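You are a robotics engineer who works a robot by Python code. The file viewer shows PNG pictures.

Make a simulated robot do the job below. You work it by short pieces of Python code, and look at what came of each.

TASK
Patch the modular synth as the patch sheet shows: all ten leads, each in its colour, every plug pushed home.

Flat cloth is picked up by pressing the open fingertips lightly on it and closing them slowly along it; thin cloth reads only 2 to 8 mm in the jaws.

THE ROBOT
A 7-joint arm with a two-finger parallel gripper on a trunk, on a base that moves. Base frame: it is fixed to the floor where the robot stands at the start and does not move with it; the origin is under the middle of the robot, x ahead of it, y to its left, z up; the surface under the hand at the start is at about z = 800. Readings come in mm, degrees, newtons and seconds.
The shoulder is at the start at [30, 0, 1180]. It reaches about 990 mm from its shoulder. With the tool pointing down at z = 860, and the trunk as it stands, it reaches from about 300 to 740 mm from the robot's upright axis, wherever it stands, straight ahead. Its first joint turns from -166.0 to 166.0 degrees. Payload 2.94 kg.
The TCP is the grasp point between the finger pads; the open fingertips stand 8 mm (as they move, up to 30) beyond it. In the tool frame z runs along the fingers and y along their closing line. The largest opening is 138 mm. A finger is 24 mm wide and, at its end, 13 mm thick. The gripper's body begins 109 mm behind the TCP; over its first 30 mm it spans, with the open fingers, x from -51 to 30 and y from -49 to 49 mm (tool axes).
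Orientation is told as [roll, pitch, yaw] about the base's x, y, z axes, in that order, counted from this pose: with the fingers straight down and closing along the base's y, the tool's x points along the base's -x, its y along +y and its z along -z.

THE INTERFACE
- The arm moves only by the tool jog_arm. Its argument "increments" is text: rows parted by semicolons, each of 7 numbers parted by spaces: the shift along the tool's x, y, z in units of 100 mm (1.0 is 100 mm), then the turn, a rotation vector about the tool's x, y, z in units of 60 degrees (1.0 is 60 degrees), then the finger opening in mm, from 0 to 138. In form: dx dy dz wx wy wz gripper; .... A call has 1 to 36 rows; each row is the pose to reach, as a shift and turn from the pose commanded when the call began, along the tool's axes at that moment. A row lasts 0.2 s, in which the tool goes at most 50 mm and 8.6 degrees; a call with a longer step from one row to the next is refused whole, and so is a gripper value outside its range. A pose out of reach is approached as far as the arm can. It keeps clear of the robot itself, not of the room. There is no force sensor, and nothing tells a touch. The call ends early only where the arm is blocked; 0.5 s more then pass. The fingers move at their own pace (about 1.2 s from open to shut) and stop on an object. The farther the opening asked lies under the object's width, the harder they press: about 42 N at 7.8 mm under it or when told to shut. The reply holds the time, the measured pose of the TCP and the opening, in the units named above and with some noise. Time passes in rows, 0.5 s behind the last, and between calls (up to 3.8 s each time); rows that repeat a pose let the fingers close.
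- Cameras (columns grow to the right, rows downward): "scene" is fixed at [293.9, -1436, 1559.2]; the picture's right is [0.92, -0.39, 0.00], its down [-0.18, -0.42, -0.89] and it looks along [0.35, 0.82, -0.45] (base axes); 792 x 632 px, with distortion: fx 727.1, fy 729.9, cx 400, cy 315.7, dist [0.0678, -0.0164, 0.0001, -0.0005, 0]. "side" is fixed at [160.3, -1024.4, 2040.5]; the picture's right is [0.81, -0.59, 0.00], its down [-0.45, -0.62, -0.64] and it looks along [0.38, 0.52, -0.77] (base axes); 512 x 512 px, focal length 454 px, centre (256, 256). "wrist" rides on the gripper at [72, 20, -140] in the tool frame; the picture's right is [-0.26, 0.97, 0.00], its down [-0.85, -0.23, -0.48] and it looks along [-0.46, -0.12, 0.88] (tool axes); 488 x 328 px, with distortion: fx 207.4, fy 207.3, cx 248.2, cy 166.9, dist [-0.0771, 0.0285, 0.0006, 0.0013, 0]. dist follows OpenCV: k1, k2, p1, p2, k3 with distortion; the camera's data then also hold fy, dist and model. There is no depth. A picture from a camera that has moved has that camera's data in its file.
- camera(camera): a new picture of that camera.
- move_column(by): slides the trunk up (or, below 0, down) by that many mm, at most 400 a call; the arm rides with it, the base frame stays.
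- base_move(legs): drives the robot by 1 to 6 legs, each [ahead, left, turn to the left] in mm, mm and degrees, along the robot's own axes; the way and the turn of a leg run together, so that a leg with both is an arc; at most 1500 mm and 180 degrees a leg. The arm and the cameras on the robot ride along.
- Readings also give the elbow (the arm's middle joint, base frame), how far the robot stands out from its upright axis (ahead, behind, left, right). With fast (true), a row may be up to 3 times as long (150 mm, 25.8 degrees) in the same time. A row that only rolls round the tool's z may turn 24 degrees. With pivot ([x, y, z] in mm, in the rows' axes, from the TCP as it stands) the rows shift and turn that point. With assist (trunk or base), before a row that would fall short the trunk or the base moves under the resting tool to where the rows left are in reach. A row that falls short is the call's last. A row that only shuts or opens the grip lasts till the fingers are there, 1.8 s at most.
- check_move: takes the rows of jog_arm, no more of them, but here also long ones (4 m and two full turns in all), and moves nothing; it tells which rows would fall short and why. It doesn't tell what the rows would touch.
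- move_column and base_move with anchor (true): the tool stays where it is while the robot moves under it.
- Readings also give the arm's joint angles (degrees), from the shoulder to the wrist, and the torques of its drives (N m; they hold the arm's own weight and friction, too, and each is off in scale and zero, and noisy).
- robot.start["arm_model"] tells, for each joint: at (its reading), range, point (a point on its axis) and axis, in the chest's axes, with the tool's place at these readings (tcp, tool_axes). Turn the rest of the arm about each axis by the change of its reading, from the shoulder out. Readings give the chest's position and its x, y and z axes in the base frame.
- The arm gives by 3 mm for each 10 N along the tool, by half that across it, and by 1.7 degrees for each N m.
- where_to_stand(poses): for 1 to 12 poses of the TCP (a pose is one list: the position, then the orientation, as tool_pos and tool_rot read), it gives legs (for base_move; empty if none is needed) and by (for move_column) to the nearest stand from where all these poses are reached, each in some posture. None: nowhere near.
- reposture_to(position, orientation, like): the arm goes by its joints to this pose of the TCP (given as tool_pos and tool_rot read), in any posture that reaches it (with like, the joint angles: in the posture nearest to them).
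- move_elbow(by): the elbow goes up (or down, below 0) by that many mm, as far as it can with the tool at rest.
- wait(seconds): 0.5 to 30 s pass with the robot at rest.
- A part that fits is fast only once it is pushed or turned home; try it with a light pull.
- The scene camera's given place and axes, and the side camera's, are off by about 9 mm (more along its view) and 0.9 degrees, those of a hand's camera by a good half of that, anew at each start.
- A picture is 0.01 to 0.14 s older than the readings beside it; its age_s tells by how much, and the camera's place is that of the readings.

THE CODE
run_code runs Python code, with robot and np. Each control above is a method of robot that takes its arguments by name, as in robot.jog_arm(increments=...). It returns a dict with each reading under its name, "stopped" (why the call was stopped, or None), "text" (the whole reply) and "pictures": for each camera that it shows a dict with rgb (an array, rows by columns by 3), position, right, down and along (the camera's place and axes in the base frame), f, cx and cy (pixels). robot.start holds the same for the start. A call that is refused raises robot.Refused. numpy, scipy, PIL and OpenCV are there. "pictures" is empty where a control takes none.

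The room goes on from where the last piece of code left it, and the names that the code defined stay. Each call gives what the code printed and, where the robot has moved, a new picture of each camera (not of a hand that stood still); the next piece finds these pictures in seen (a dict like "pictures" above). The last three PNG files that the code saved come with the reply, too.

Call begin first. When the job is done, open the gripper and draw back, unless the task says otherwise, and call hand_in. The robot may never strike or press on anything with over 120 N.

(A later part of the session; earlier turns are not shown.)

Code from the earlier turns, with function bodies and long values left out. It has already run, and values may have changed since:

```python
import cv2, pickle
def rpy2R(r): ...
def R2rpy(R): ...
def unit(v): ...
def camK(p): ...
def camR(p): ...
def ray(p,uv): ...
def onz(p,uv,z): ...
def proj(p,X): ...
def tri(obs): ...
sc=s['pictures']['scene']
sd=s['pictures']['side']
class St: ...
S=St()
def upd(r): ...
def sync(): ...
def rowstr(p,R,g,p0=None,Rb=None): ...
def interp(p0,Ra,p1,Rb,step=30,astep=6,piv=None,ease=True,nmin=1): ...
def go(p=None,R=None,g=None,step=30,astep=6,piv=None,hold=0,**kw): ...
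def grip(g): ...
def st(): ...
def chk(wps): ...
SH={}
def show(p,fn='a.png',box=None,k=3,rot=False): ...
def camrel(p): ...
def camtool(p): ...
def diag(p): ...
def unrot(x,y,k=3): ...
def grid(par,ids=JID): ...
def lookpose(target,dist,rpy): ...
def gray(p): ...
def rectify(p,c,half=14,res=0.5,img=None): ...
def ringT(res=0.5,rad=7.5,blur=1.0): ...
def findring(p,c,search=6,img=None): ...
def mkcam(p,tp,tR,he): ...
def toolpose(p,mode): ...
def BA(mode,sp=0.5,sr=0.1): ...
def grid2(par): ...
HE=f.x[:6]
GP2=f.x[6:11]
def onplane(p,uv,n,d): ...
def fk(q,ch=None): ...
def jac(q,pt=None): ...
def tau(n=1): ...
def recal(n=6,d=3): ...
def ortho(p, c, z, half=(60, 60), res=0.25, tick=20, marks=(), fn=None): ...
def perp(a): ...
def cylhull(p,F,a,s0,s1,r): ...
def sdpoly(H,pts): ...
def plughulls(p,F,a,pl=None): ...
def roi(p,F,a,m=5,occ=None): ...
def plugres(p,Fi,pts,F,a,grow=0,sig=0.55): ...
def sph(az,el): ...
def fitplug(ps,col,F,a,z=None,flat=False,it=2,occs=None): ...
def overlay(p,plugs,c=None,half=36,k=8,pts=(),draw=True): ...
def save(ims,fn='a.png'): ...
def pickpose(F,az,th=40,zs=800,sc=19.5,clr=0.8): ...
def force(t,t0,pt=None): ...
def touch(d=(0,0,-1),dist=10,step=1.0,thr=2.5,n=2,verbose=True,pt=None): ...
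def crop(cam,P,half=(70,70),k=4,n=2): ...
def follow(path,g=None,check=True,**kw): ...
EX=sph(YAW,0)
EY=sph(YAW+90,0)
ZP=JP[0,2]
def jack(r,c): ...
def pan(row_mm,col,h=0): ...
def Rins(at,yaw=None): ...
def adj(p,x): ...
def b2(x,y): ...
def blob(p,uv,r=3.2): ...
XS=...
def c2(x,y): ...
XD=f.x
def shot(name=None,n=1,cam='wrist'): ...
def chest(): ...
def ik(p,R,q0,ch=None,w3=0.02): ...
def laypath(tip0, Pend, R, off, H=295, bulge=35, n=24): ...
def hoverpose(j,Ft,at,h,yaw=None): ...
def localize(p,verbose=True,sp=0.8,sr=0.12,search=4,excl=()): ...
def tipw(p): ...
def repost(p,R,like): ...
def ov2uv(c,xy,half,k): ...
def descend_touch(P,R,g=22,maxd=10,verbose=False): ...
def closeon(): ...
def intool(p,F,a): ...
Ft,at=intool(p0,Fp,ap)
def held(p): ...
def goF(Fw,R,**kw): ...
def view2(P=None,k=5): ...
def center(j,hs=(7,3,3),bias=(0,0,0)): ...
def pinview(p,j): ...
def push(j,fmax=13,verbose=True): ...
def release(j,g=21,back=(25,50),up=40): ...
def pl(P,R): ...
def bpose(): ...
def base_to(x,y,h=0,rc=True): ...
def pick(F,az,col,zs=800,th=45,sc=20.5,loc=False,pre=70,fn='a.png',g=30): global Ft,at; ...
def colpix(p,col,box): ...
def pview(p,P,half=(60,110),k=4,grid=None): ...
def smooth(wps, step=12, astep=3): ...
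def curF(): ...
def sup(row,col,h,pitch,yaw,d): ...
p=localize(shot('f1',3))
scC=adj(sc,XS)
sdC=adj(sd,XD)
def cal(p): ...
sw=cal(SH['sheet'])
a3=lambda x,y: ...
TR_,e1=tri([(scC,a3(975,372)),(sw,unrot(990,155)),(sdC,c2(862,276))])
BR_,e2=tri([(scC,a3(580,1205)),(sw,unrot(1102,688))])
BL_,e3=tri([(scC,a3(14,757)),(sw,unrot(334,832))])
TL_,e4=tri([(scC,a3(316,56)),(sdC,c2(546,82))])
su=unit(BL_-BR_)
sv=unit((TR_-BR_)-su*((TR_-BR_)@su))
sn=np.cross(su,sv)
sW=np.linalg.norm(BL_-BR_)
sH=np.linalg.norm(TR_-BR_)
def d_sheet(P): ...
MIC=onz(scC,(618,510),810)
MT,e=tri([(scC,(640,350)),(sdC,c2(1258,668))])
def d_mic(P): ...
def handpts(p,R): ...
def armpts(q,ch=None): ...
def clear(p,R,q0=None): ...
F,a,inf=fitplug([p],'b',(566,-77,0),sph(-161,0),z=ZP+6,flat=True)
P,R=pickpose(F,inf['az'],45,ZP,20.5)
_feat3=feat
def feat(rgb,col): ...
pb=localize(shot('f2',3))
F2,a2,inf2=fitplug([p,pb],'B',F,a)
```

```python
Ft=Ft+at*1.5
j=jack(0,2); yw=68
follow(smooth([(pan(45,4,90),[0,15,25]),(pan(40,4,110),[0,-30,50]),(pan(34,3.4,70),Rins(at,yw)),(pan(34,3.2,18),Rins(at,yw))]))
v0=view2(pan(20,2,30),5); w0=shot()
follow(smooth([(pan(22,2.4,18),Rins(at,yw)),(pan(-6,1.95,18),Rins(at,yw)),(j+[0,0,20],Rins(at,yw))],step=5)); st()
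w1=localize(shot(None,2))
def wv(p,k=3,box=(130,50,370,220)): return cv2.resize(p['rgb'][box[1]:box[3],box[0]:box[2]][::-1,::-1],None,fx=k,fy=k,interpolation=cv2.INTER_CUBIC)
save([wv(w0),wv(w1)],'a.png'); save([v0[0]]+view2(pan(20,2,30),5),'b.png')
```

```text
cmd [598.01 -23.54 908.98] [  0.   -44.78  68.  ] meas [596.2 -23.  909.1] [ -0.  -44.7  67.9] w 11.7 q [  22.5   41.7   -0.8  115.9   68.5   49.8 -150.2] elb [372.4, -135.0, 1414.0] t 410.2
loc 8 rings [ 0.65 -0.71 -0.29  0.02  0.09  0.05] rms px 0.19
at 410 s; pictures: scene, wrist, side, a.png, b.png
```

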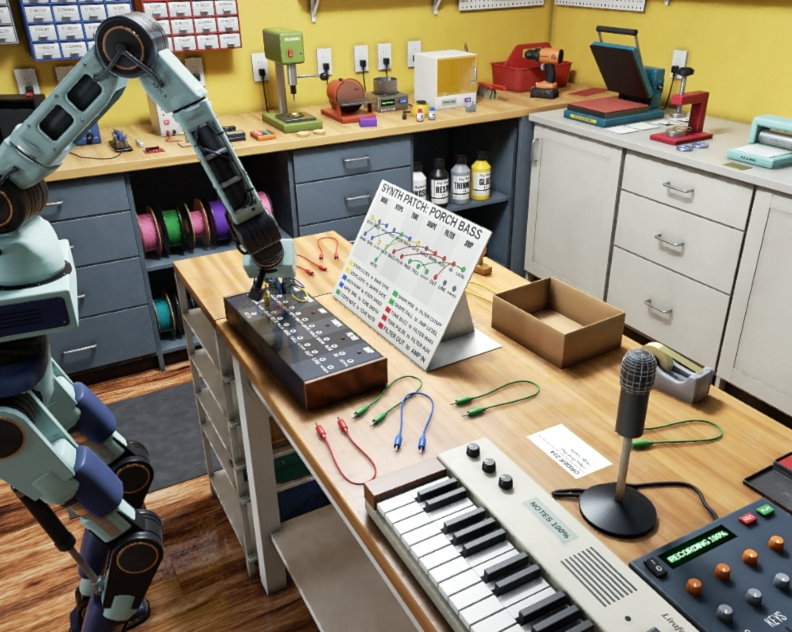

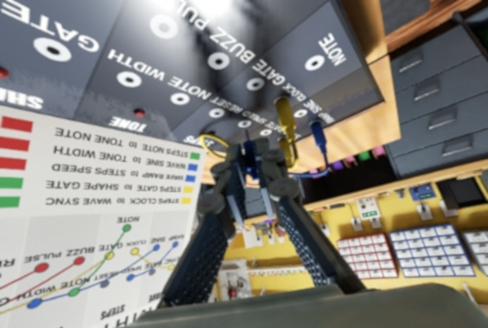

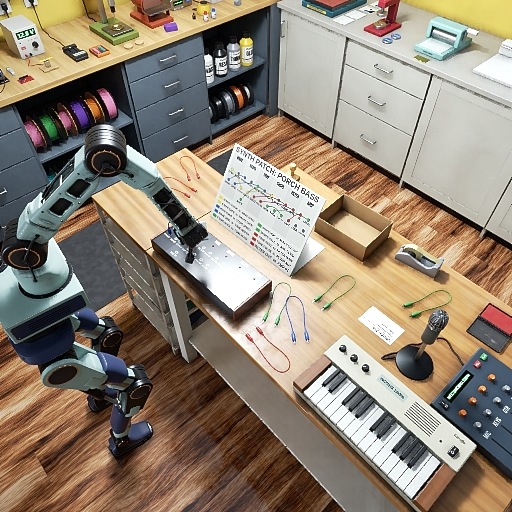

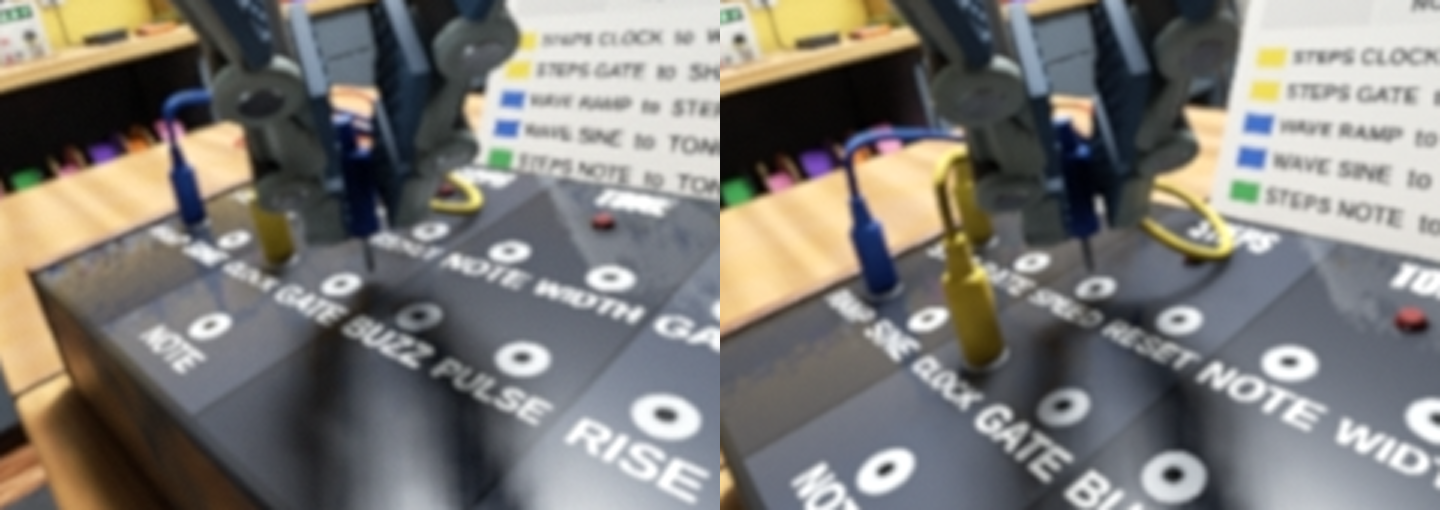

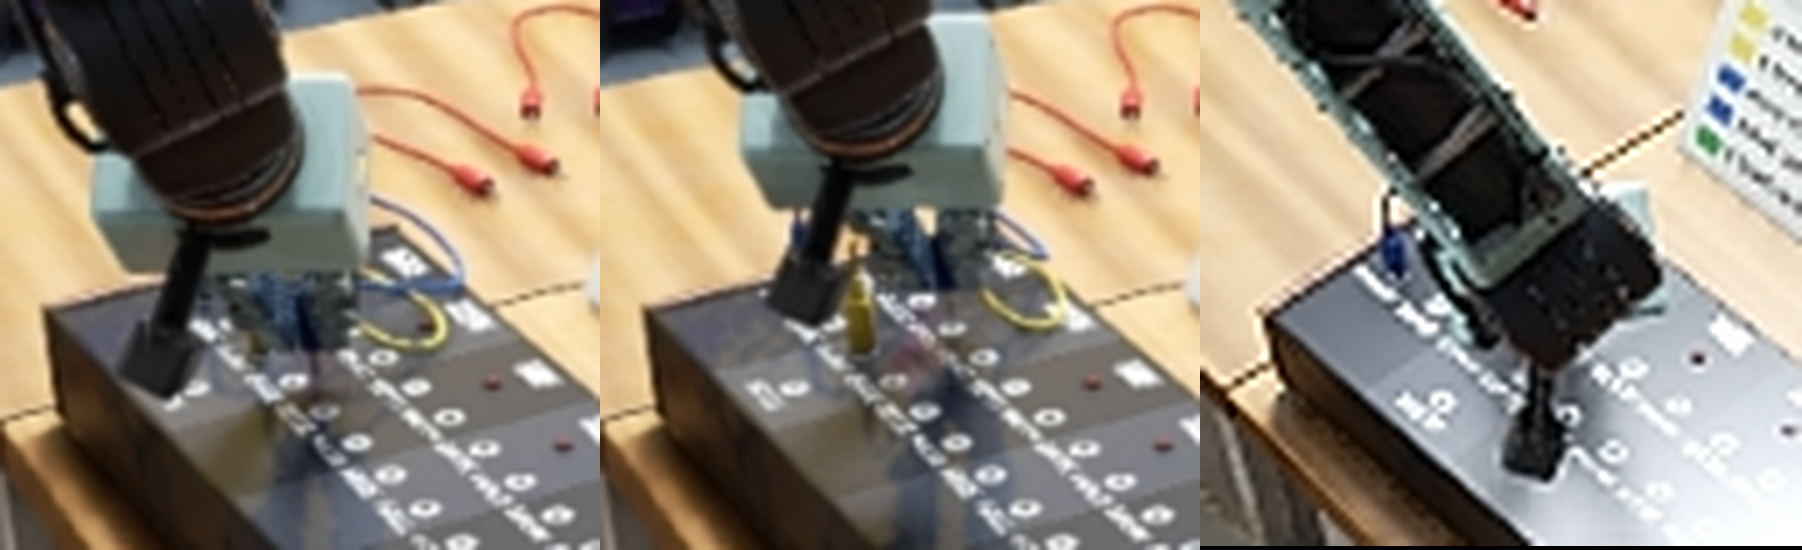

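```python
def push(j,fmax=13,verbose=False):
    p0=S.p.copy(); go(p0+[0,0,-1]); t0=tau(3); k=1; hist=[]
    while k<32:
        k+=1.5; go(p0+[0,0,-k]); t=tau(2); Fv=force(t,t0,S.p+S.R@Ft)
        q=localize(shot(None,1),False); d=tipw(q)-j; hist.append((k,d,Fv))
        if verbose: print('%.1f'%k,'tip',d,'F',Fv)
        if d[2]>-4 and Fv[2]>5:
            print('MISSED',[(round(h[1][2],1),round(h[2][2],1)) for h in hist],d,Fv); go(p0); return False
        if Fv[2]>fmax: break
    print('depth/force',' '.join('%.1f/%.0f'%(-h[1][2],h[2][2]) for h in hist))
    ok=d[2]<-11.8 and abs(hist[-1][1][2]-hist[-3][1][2])<0.8
    print('home' if ok else 'NOT HOME?',d,Fv,'w',S.w)
    go(S.p+[0,0,Fv[2]*0.45])
    return ok
_localize=localize
import io,contextlib
def localize(p,verbose=True,**kw):
    if verbose: return _localize(p,True,**kw)
    with contextlib.redirect_stdout(io.StringIO()): return _localize(p,False,**kw)
p=center(j); im=pinview(p,j)[:2]
ok=push(j)
if ok:
    im+=release(j,g=19); st(); save(view2(pan(20,2,30),5),'b.png')
save(im,'a.png')
```

```text
loc 7 rings [-0.01 -0.46  0.08 -0.02  0.07 -0.01] rms px 0.12
tip-j [ 0.1  -0.09  3.3 ] axis [-0.  0. -1.]
depth/force -0.3/-1 0.7/-0 2.2/0 3.5/2 5.3/2 6.8/3 7.2/4 8.0/6 8.7/7 11.5/7 13.1/7 13.1/10 13.1/13
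home [  0.29  -0.42 -13.09] [-0.55 -0.84 13.02] w 11.7
cmd [578.23 -72.46 986.6 ] [ -0.   -44.78  68.  ] meas [577.6 -72.5 986. ] [ -0.2 -44.7  67.8] w 18.4 q [  24.8   31.6   -6.4  116.    58.9   59.3 -142.4] elb [325.5, -127.6, 1453.8] t 429.2
at 429 s; pictures: scene, wrist, side, b.png, a.png
```

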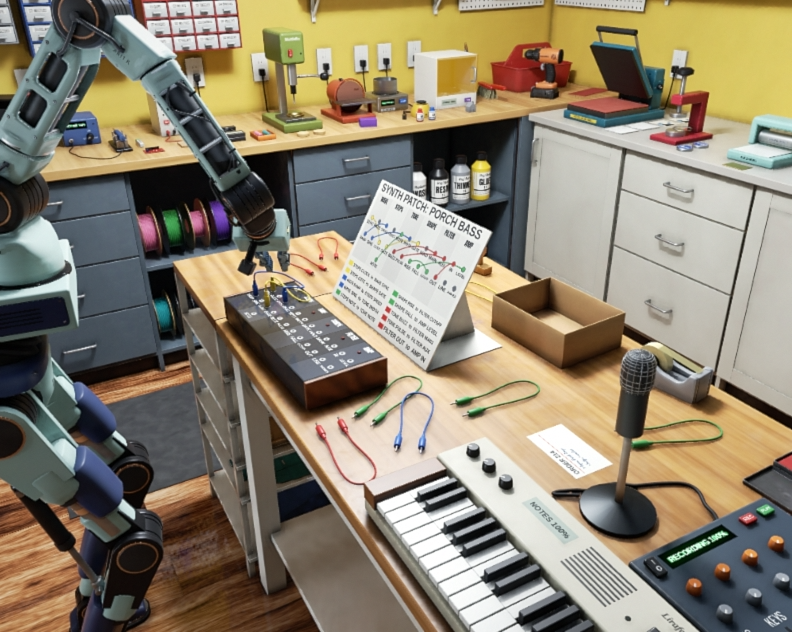

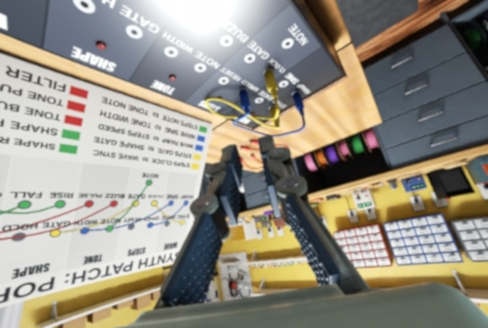

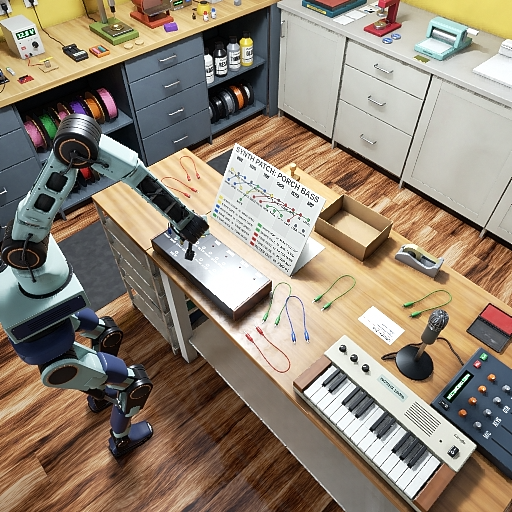

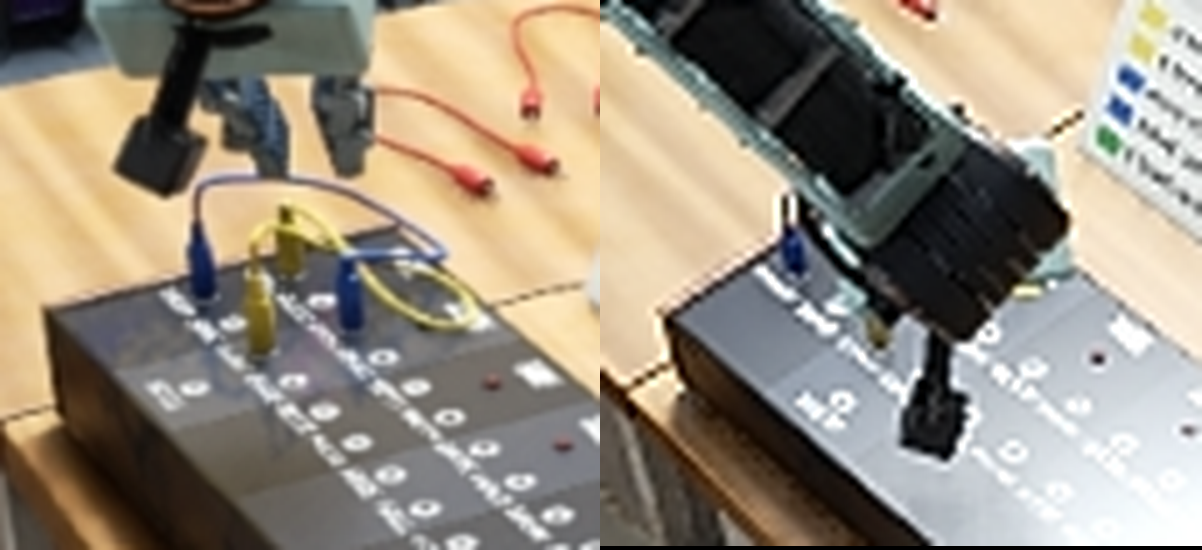

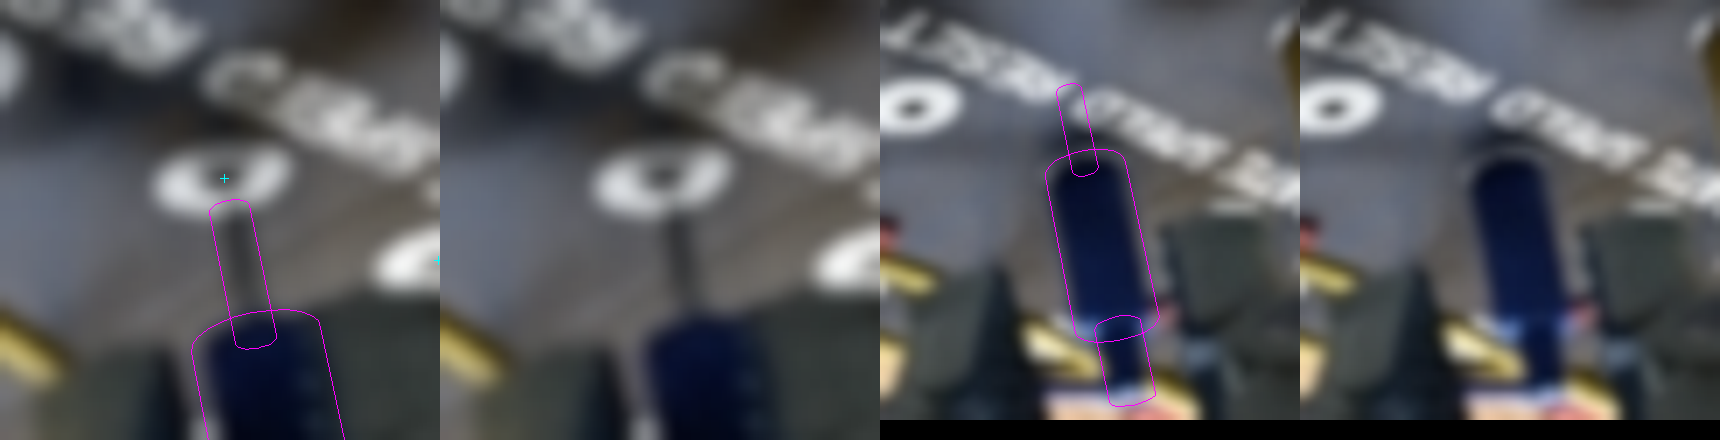

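```python
go([540,-90,1080],[0,0,20],g=138)
base_to(150,-330)
go([660,-440,1000],[0,8,9]); p=shot('R0',3); st()
go([820,-480,1000],[0,-5,9]); p2=shot('R1',3); st()
ortho(p,(680,-480),806,(150,150),0.33,20,fn='a.png'); ortho(p2,(960,-560),806,(230,220),0.5,40,fn='b.png');
```

```text
base [ 144.3 -328.2   -0.6] None out [493.0, 283.0, 283.0, 283.0]
recal [-0.12 -0.49  0.95] [ 0.02 -0.02  0.05]
cmd [ 660. -440. 1000.] [0. 8. 9.] meas [ 659.5 -440.9  998.8] [0.  8.  8.9] w 137.8 q [ -5.1  35.8 -21.9  91.8  10.8  62.3 -28.9] elb [409.1, -328.0, 1440.8] t 439.7
cmd [ 820. -480. 1000.] [ 0. -5.  9.] meas [ 819.8 -480.4  998.4] [ 0.1 -4.8  9. ] w 137.8 q [  4.8  52.5 -17.   59.5  17.   65.8 -31. ] elb [473.9, -370.6, 1360.4] t 441.4
at 441 s; pictures: scene, wrist, side, a.png, b.png
```

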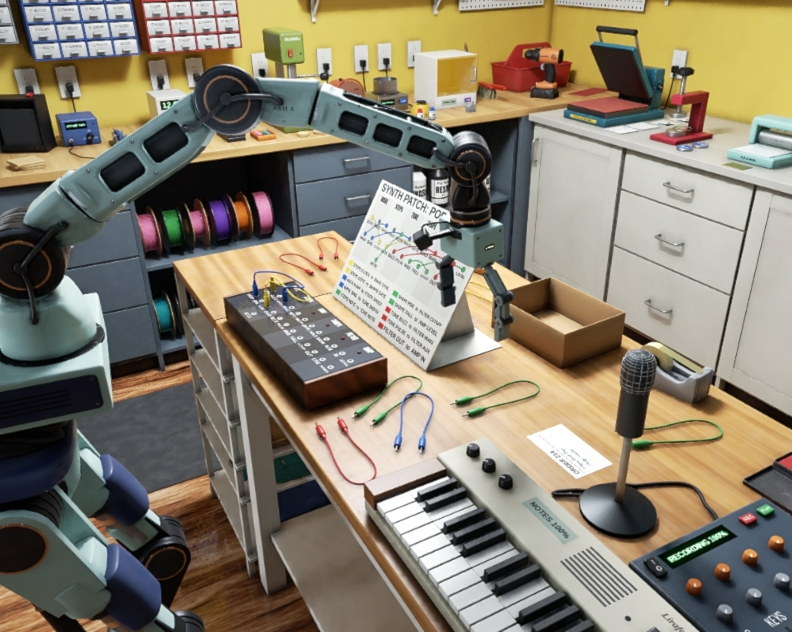

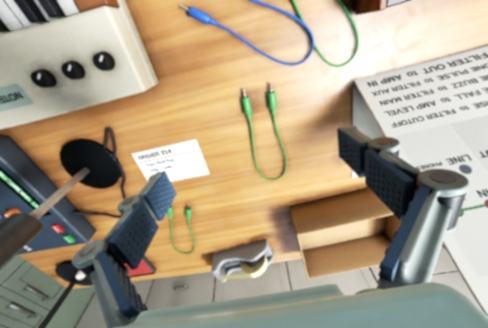

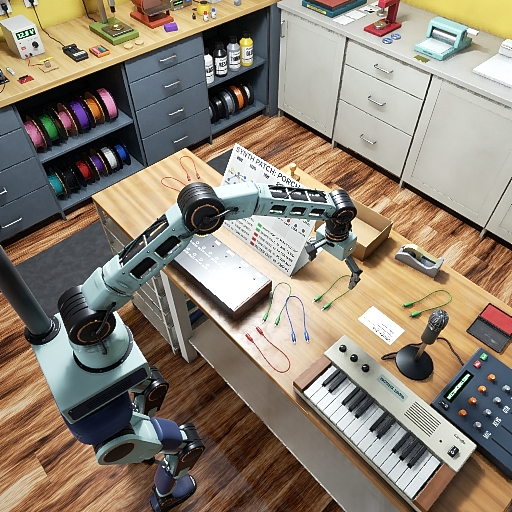

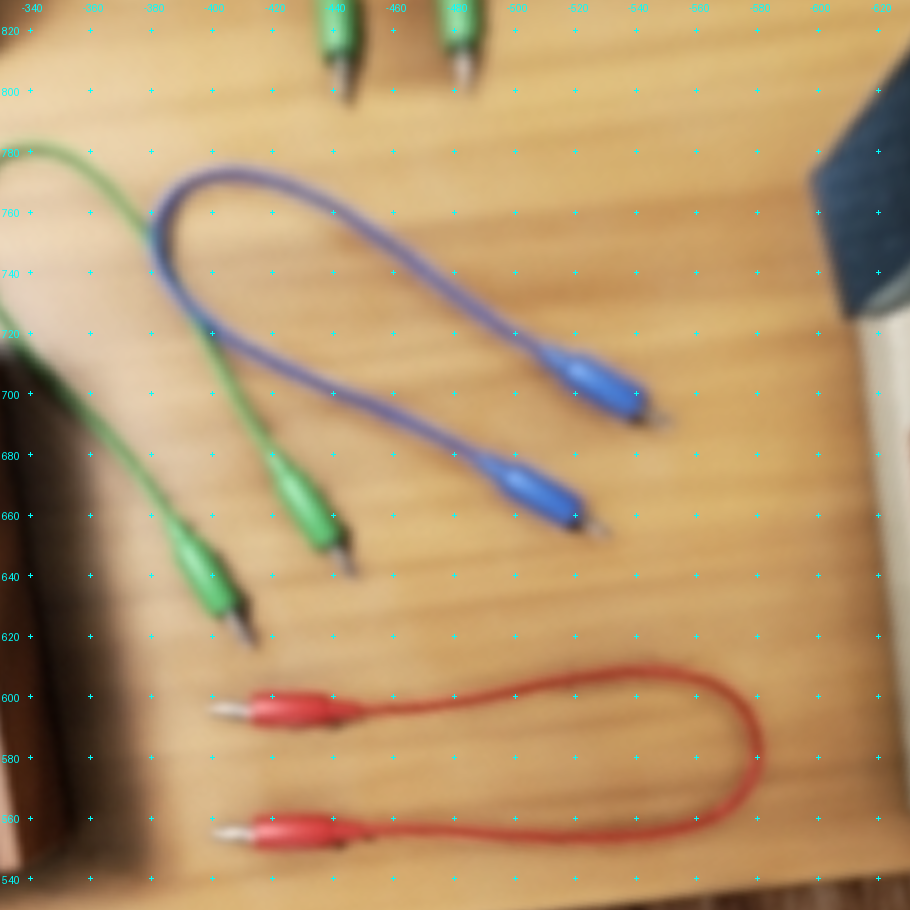

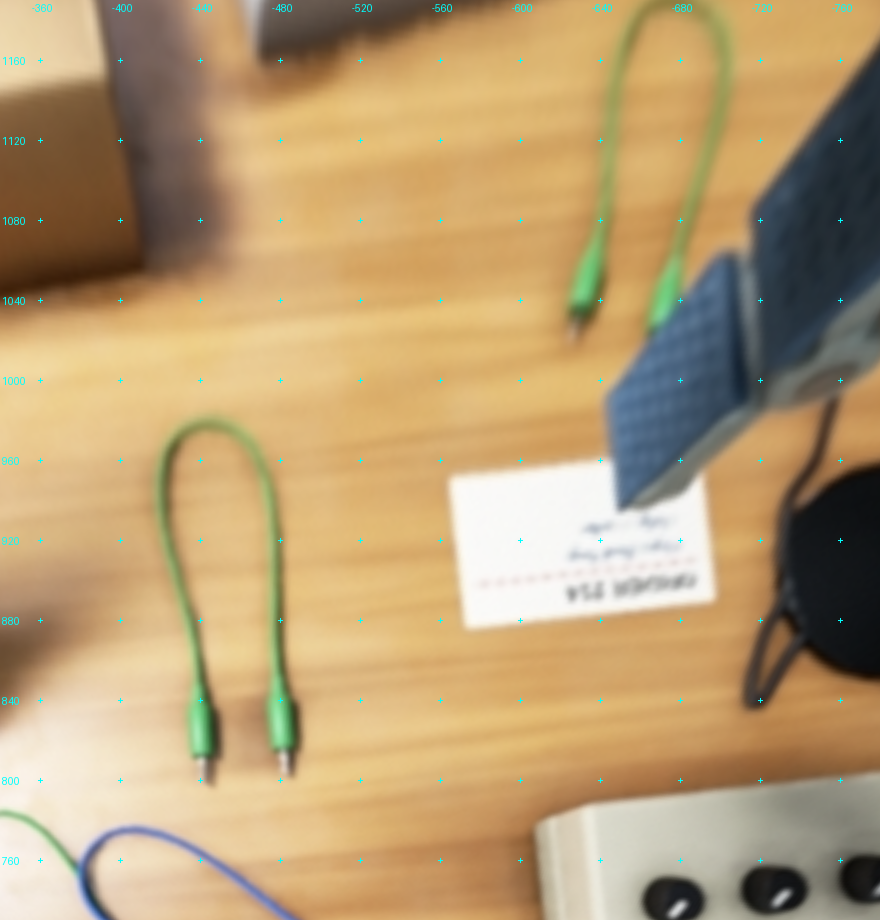

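```python
def d_synth(P):
    d=P-GP2[:3]; u=d@EX; v=d@EY; w=d[:,2]
    return np.linalg.norm(np.c_[np.maximum(0,np.maximum(u-62,-105-u)),np.maximum(0,np.abs(v)-220),np.maximum(0,w)],axis=1)
def clear(p,R,q0=None,ch=None):
    q,e=ik(p,R,S.q if q0 is None else q0,ch); P,r=armpts(q,ch)
    return dict(q=q.round().tolist(),e=round(float(e),1),sheet=round((d_sheet(P)-r).min()),synth=round((d_synth(P)-r).min()),mic=round((d_mic(P)-r).min()),zmin=round((P[:,2]-r).min()))
F,a,inf=fitplug([p],'b',(660.5,-520,806),sph(-117,0),z=806,flat=True); print(F,inf)
P,R=pickpose(F,inf['az']); c=clear(P,R); print(c,clear(P+[0,0,70],R))
if c['sheet']>30 and c['synth']>15:
    go([680,-500,1000],[0,0,40],g=30); pick(F,inf['az'],'b'); st()
```

```text
[ 660.19 -519.97  806.  ] {'rms': 0.127, 'grow': -0.71, 'az': -120.0, 'el': 0.0}
{'q': [-7.0, 72.0, -7.0, 67.0, -35.0, 75.0, -38.0], 'e': 0.0, 'sheet': 59, 'synth': 23, 'mic': 327, 'zmin': 836} {'q': [-11.0, 64.0, -14.0, 72.0, -29.0, 76.0, -44.0], 'e': 0.0, 'sheet': 94, 'synth': 76, 'mic': 324, 'zmin': 906}
hover fit [ 660.38 -518.94  806.  ] {'rms': 0.119, 'grow': 0.01, 'az': -120.9, 'el': 0.0}
touch True 2.1 z-P 0.6
pre fit [ 660.44 -519.1   806.  ] {'rms': 0.108, 'grow': -0.55, 'az': -121.3, 'el': 0.0}
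in tool [ 5.38  0.25 37.75] [0.71 0.   0.71] theta 44.9 raw [ 5.38  0.28 37.75] [0.71 0.01 0.71]
offset from corner 4.5
width 11.6
Ft [ 5.36  0.4  37.81] w 11.6
cmd [ 676.4  -492.86  859.28] [ 0.  45.  59.1] meas [ 675.4 -492.5  858.9] [ 0.  45.  59.3] w 11.6 q [-15.   67.7 -23.8  72.8 -16.8  67.6 -49.2] elb [511.1, -258.9, 1270.9] t 456.9
at 457 s; pictures: scene, wrist, side, a.png
```

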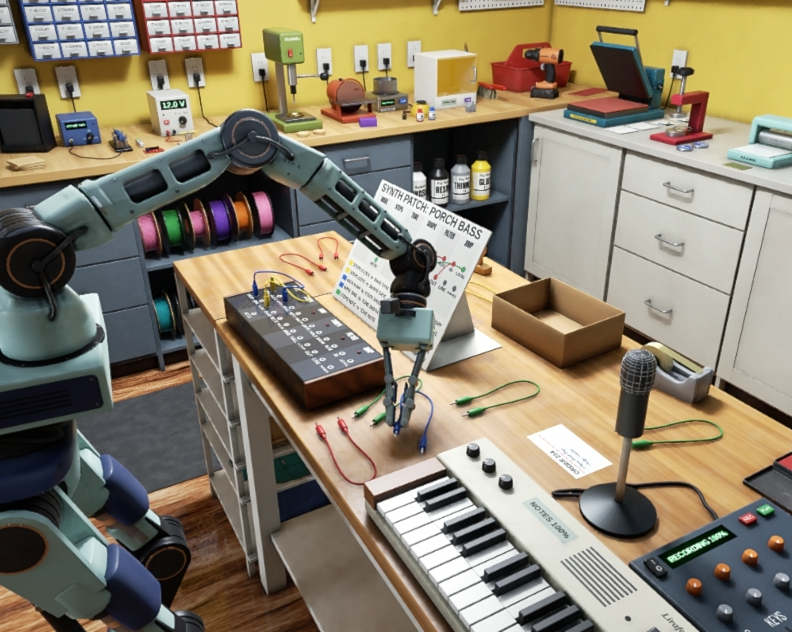

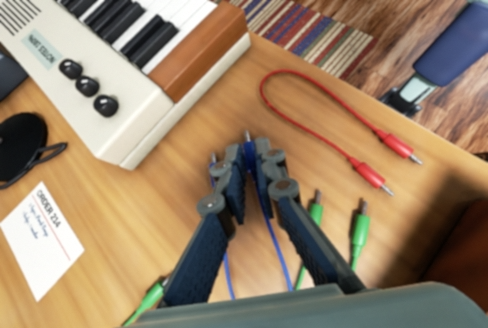

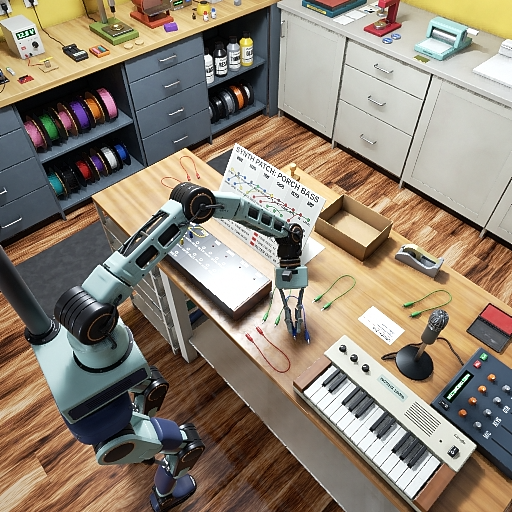

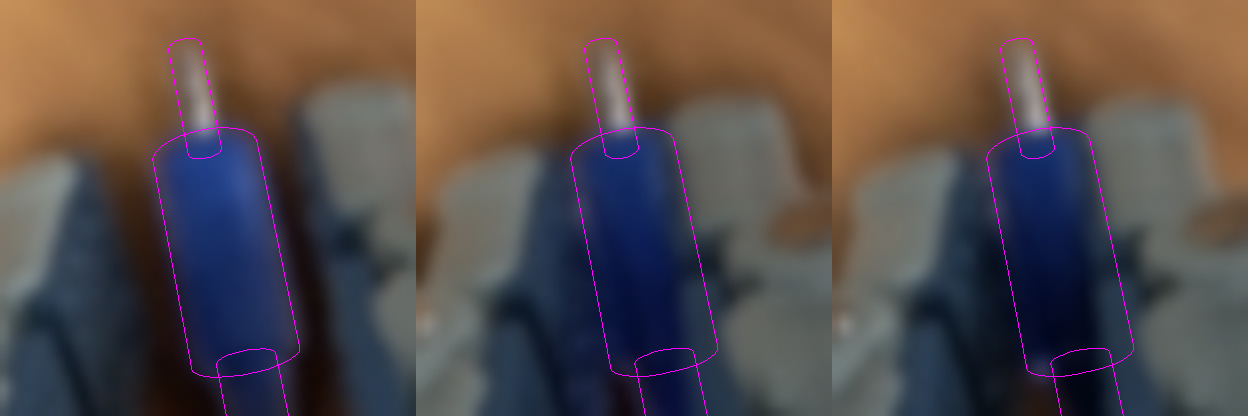

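```python
follow(smooth([([675,-495,930],[0,25,55]),([690,-480,1100],[0,-5,30]),([660,-450,1215],[0,-10,0])],step=14,astep=4))
v=crop('scene',[700,-450,950],(70,100),3)
go([640,-420,1250],[0,-10,-30],step=15); st()
base_to(20,-90)
save([v,crop('scene',S.p+[0,0,-150],(70,100),3)]); st()
```

```text
cmd [ 640. -420. 1250.] [  0. -10. -30.] meas [ 639.4 -420.2 1249.9] [ -0.  -10.1 -30. ] w 11.6 q [-12.2   7.8 -22.9  88.8  -0.3  74.6  19.3] elb [254.4, -326.7, 1518.7] t 466.3
base [ 18.4 -92.8   0.2] None out [531.0, 283.0, 283.0, 283.0]
recal [ 0.81  1.29 -0.98] [-0.01 -0.04 -0.02]
cmd [ 517.51 -176.01 1249.92] [  0.01  -9.94 -29.32] meas [ 515.8 -174.9 1249.2] [ -0.   -9.8 -29.3] w 11.6 q [-12.2   7.8 -22.8  88.7  -0.2  74.7  19.2] elb [131.3, -91.4, 1520.6] t 472.8
at 473 s; pictures: scene, wrist, side, a.png
```

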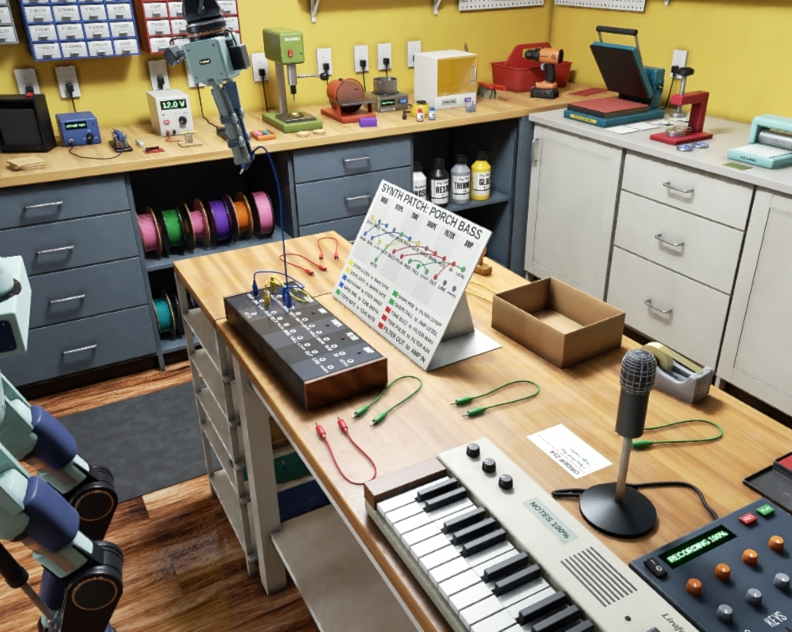

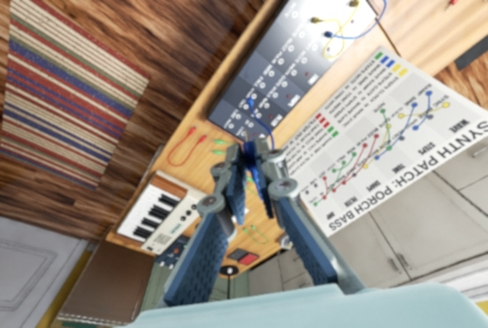

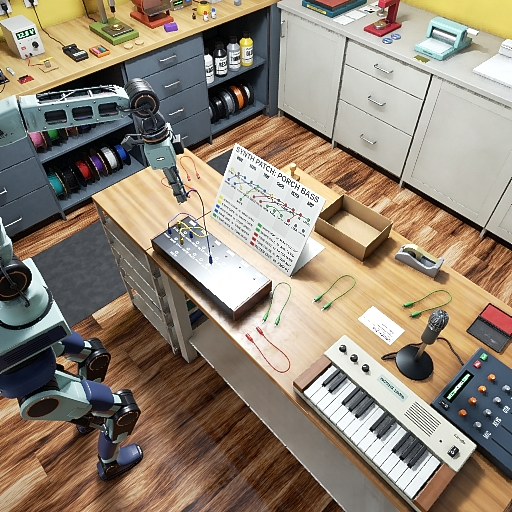

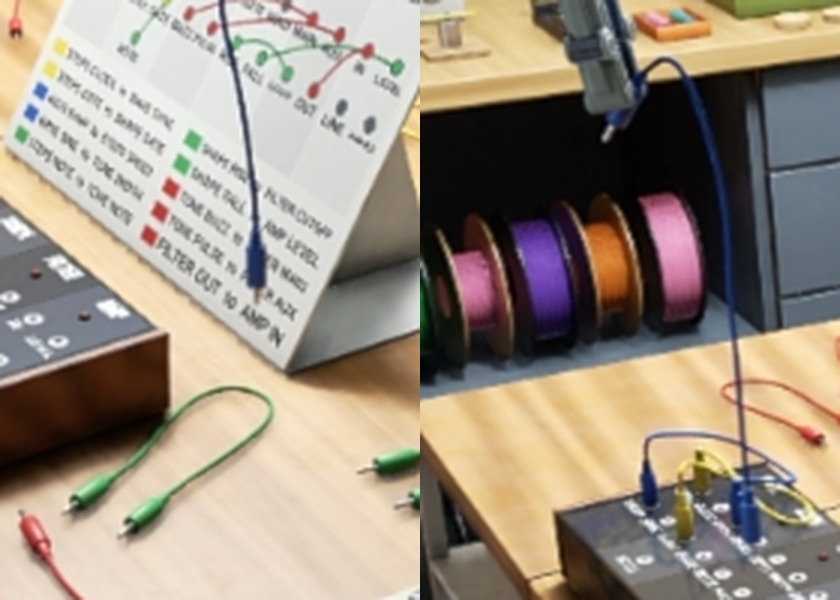

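```python
def lay(Q,y0,sups,final):
    A=Q-(sph(y0,0)*56+[0,0,-281])
    follow(smooth([([A[0],A[1],curF()[2]],[0,-10,y0])],step=8)); go(hold=4); upd(robot.wait(seconds=2))
    follow(smooth([(A,S.R)]+sups,step=11)); follow(smooth(final,step=8)); upd(robot.wait(seconds=1)); st()
j=jack(1,1); yw=9
lay(pan(78,7.2),-55,[sup(28,5.8,232,-12,-55,52),sup(0,4.2,180,-25,-35,45),sup(10,2.4,125,-38,-10,35)],[(pan(56,1,85),Rins(at,yw)),(pan(56,1,24),Rins(at,yw)),(j+[0,0,22],Rins(at,yw))])
save(view2(pan(20,4,30),6),'a.png'); save([wv(shot(None,2))],'b.png')
```

```text
cmd [536.9   21.01 909.87] [ -0.   -44.93   9.  ] meas [537.7  21.  909.8] [  0.2 -45.    8.9] w 11.6 q [-71.6  61.3 -61.4 138.4 -30.4 -49.4  71. ] elb [177.7, 205.1, 1326.9] t 491.2
at 491 s; pictures: scene, wrist, side, a.png, b.png
```

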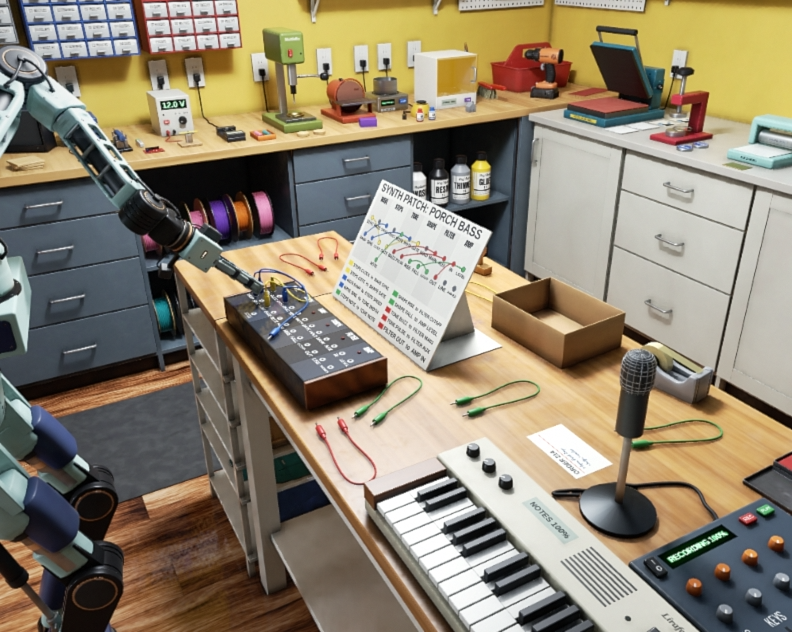

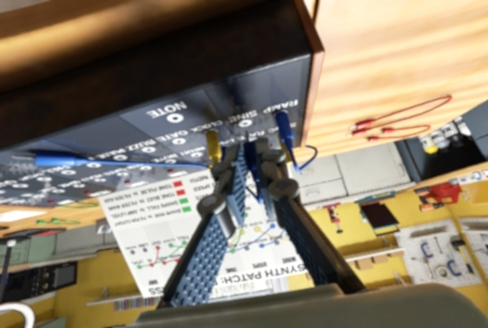

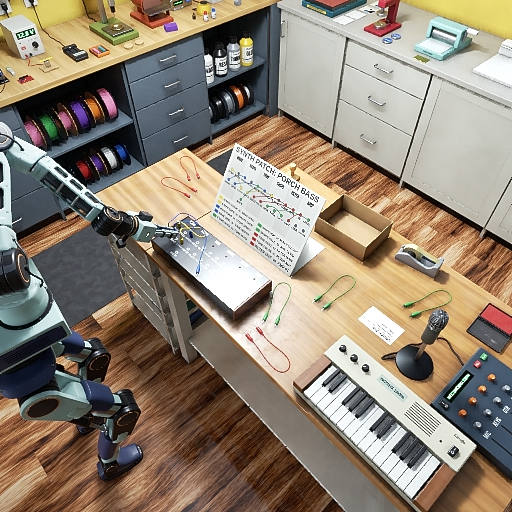

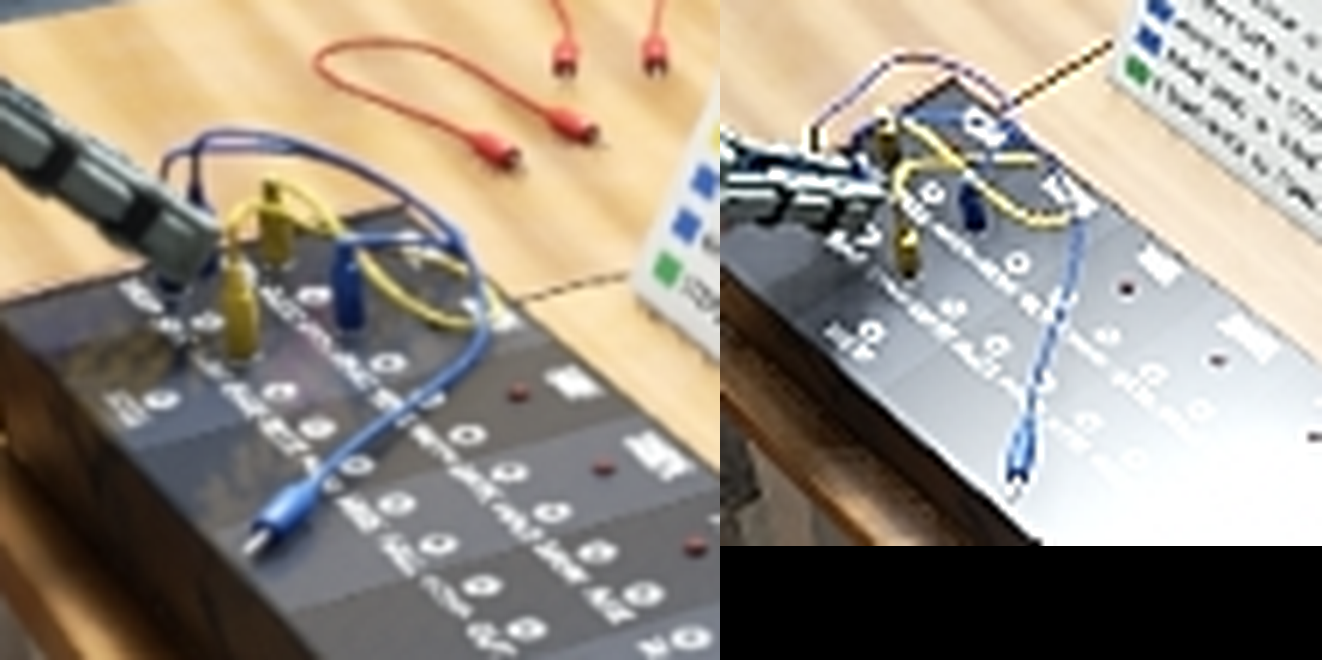

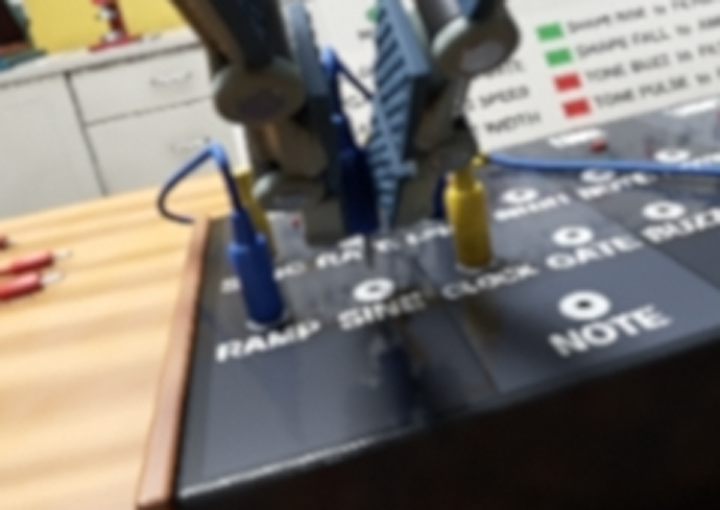

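```python
def findplug(p,col,c,zs,half=50):
    res=1.0; gx=np.arange(c[0]-half-45,c[0]+half+45,res); gy=np.arange(c[1]-half-45,c[1]+half+45,res); X,Y=np.meshgrid(gx,gy,indexing='ij')
    uv=proj(p,np.c_[X.ravel(),Y.ravel(),np.full(X.size,zs+6)]); I=cv2.remap(feat(p['rgb'],col).astype(np.float32),uv[:,0].reshape(X.shape).astype(np.float32),uv[:,1].reshape(X.shape).astype(np.float32),cv2.INTER_LINEAR)
    g=np.arange(-45,46.); U,V=np.meshgrid(g,g,indexing='ij'); best=(-1e9,)
    for az in range(-180,180,4):
        a=sph(az,0); s_=U*a[0]+V*a[1]; t=np.abs(-U*a[1]+V*a[0])
        T=np.where((s_<0)&(s_>-24)&(t<5.5),1.,np.where((s_<=-24)&(s_>-36)&(t<3),1.,np.where((s_<10)&(s_>-36)&(t<11),-1.,0))).astype(np.float32)
        T[(s_>0)&(s_<12)&(t<3)]=-3
        C=cv2.matchTemplate(I,T,cv2.TM_CCORR); i,k=np.unravel_index(C.argmax(),C.shape)
        if C[i,k]>best[0]: best=(C[i,k],np.array([gx[i+45],gy[k+45],zs+6]),az)
    F,a,inf=fitplug([p],col,best[1],sph(best[2],0),z=zs+6,flat=True); print('found',round(float(best[0])),F,inf)
    return F,inf['az']
def insert(j,g=19):
    p=center(j); im=pinview(p,j)[:2]; ok=push(j)
    if ok: im+=release(j,g=g); st()
    save(im,'a.png'); return ok
def survey(c,col,yaw=20,fn='b.png'):
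    go([S.p[0],S.p[1],max(S.p[2],1010)]); go([c[0]+35,c[1]-5,1010],[0,-10,yaw],g=100); go([c[0]+35,c[1]-5,975],[0,0,yaw])
    p=localize(shot('f1',3)); F,az=findplug(p,col,c,ZP)
    ortho(p,c+EX*30+EY*30,ZP+6,(85,130),0.3,20,marks=[F,F-sph(az,0)*36],fn=fn)
    P,R=pickpose(F,az,45,ZP); print(clear(P,R,[0,60,0,70,0,80,-30])); return F,az
if insert(j): F,az=survey(pan(78,6),'B')
```

```text
loc 2 rings [ 0.29 -0.32  0.16 -0.    0.02 -0.05] rms px 0.04
tip-j [-0.46  0.56  2.75] axis [-0.  0. -1.]
depth/force -0.7/-0 1.7/0 2.6/2 3.5/2 4.9/1 6.5/2 7.1/4 8.5/6 8.0/7 10.4/5 13.5/5 12.2/7 13.2/10 13.3/13
NOT HOME? [ -0.     1.2  -13.29] [ 1.33  1.02 13.46] w 11.6
at 508 s; pictures: scene, wrist, side, a.png
```

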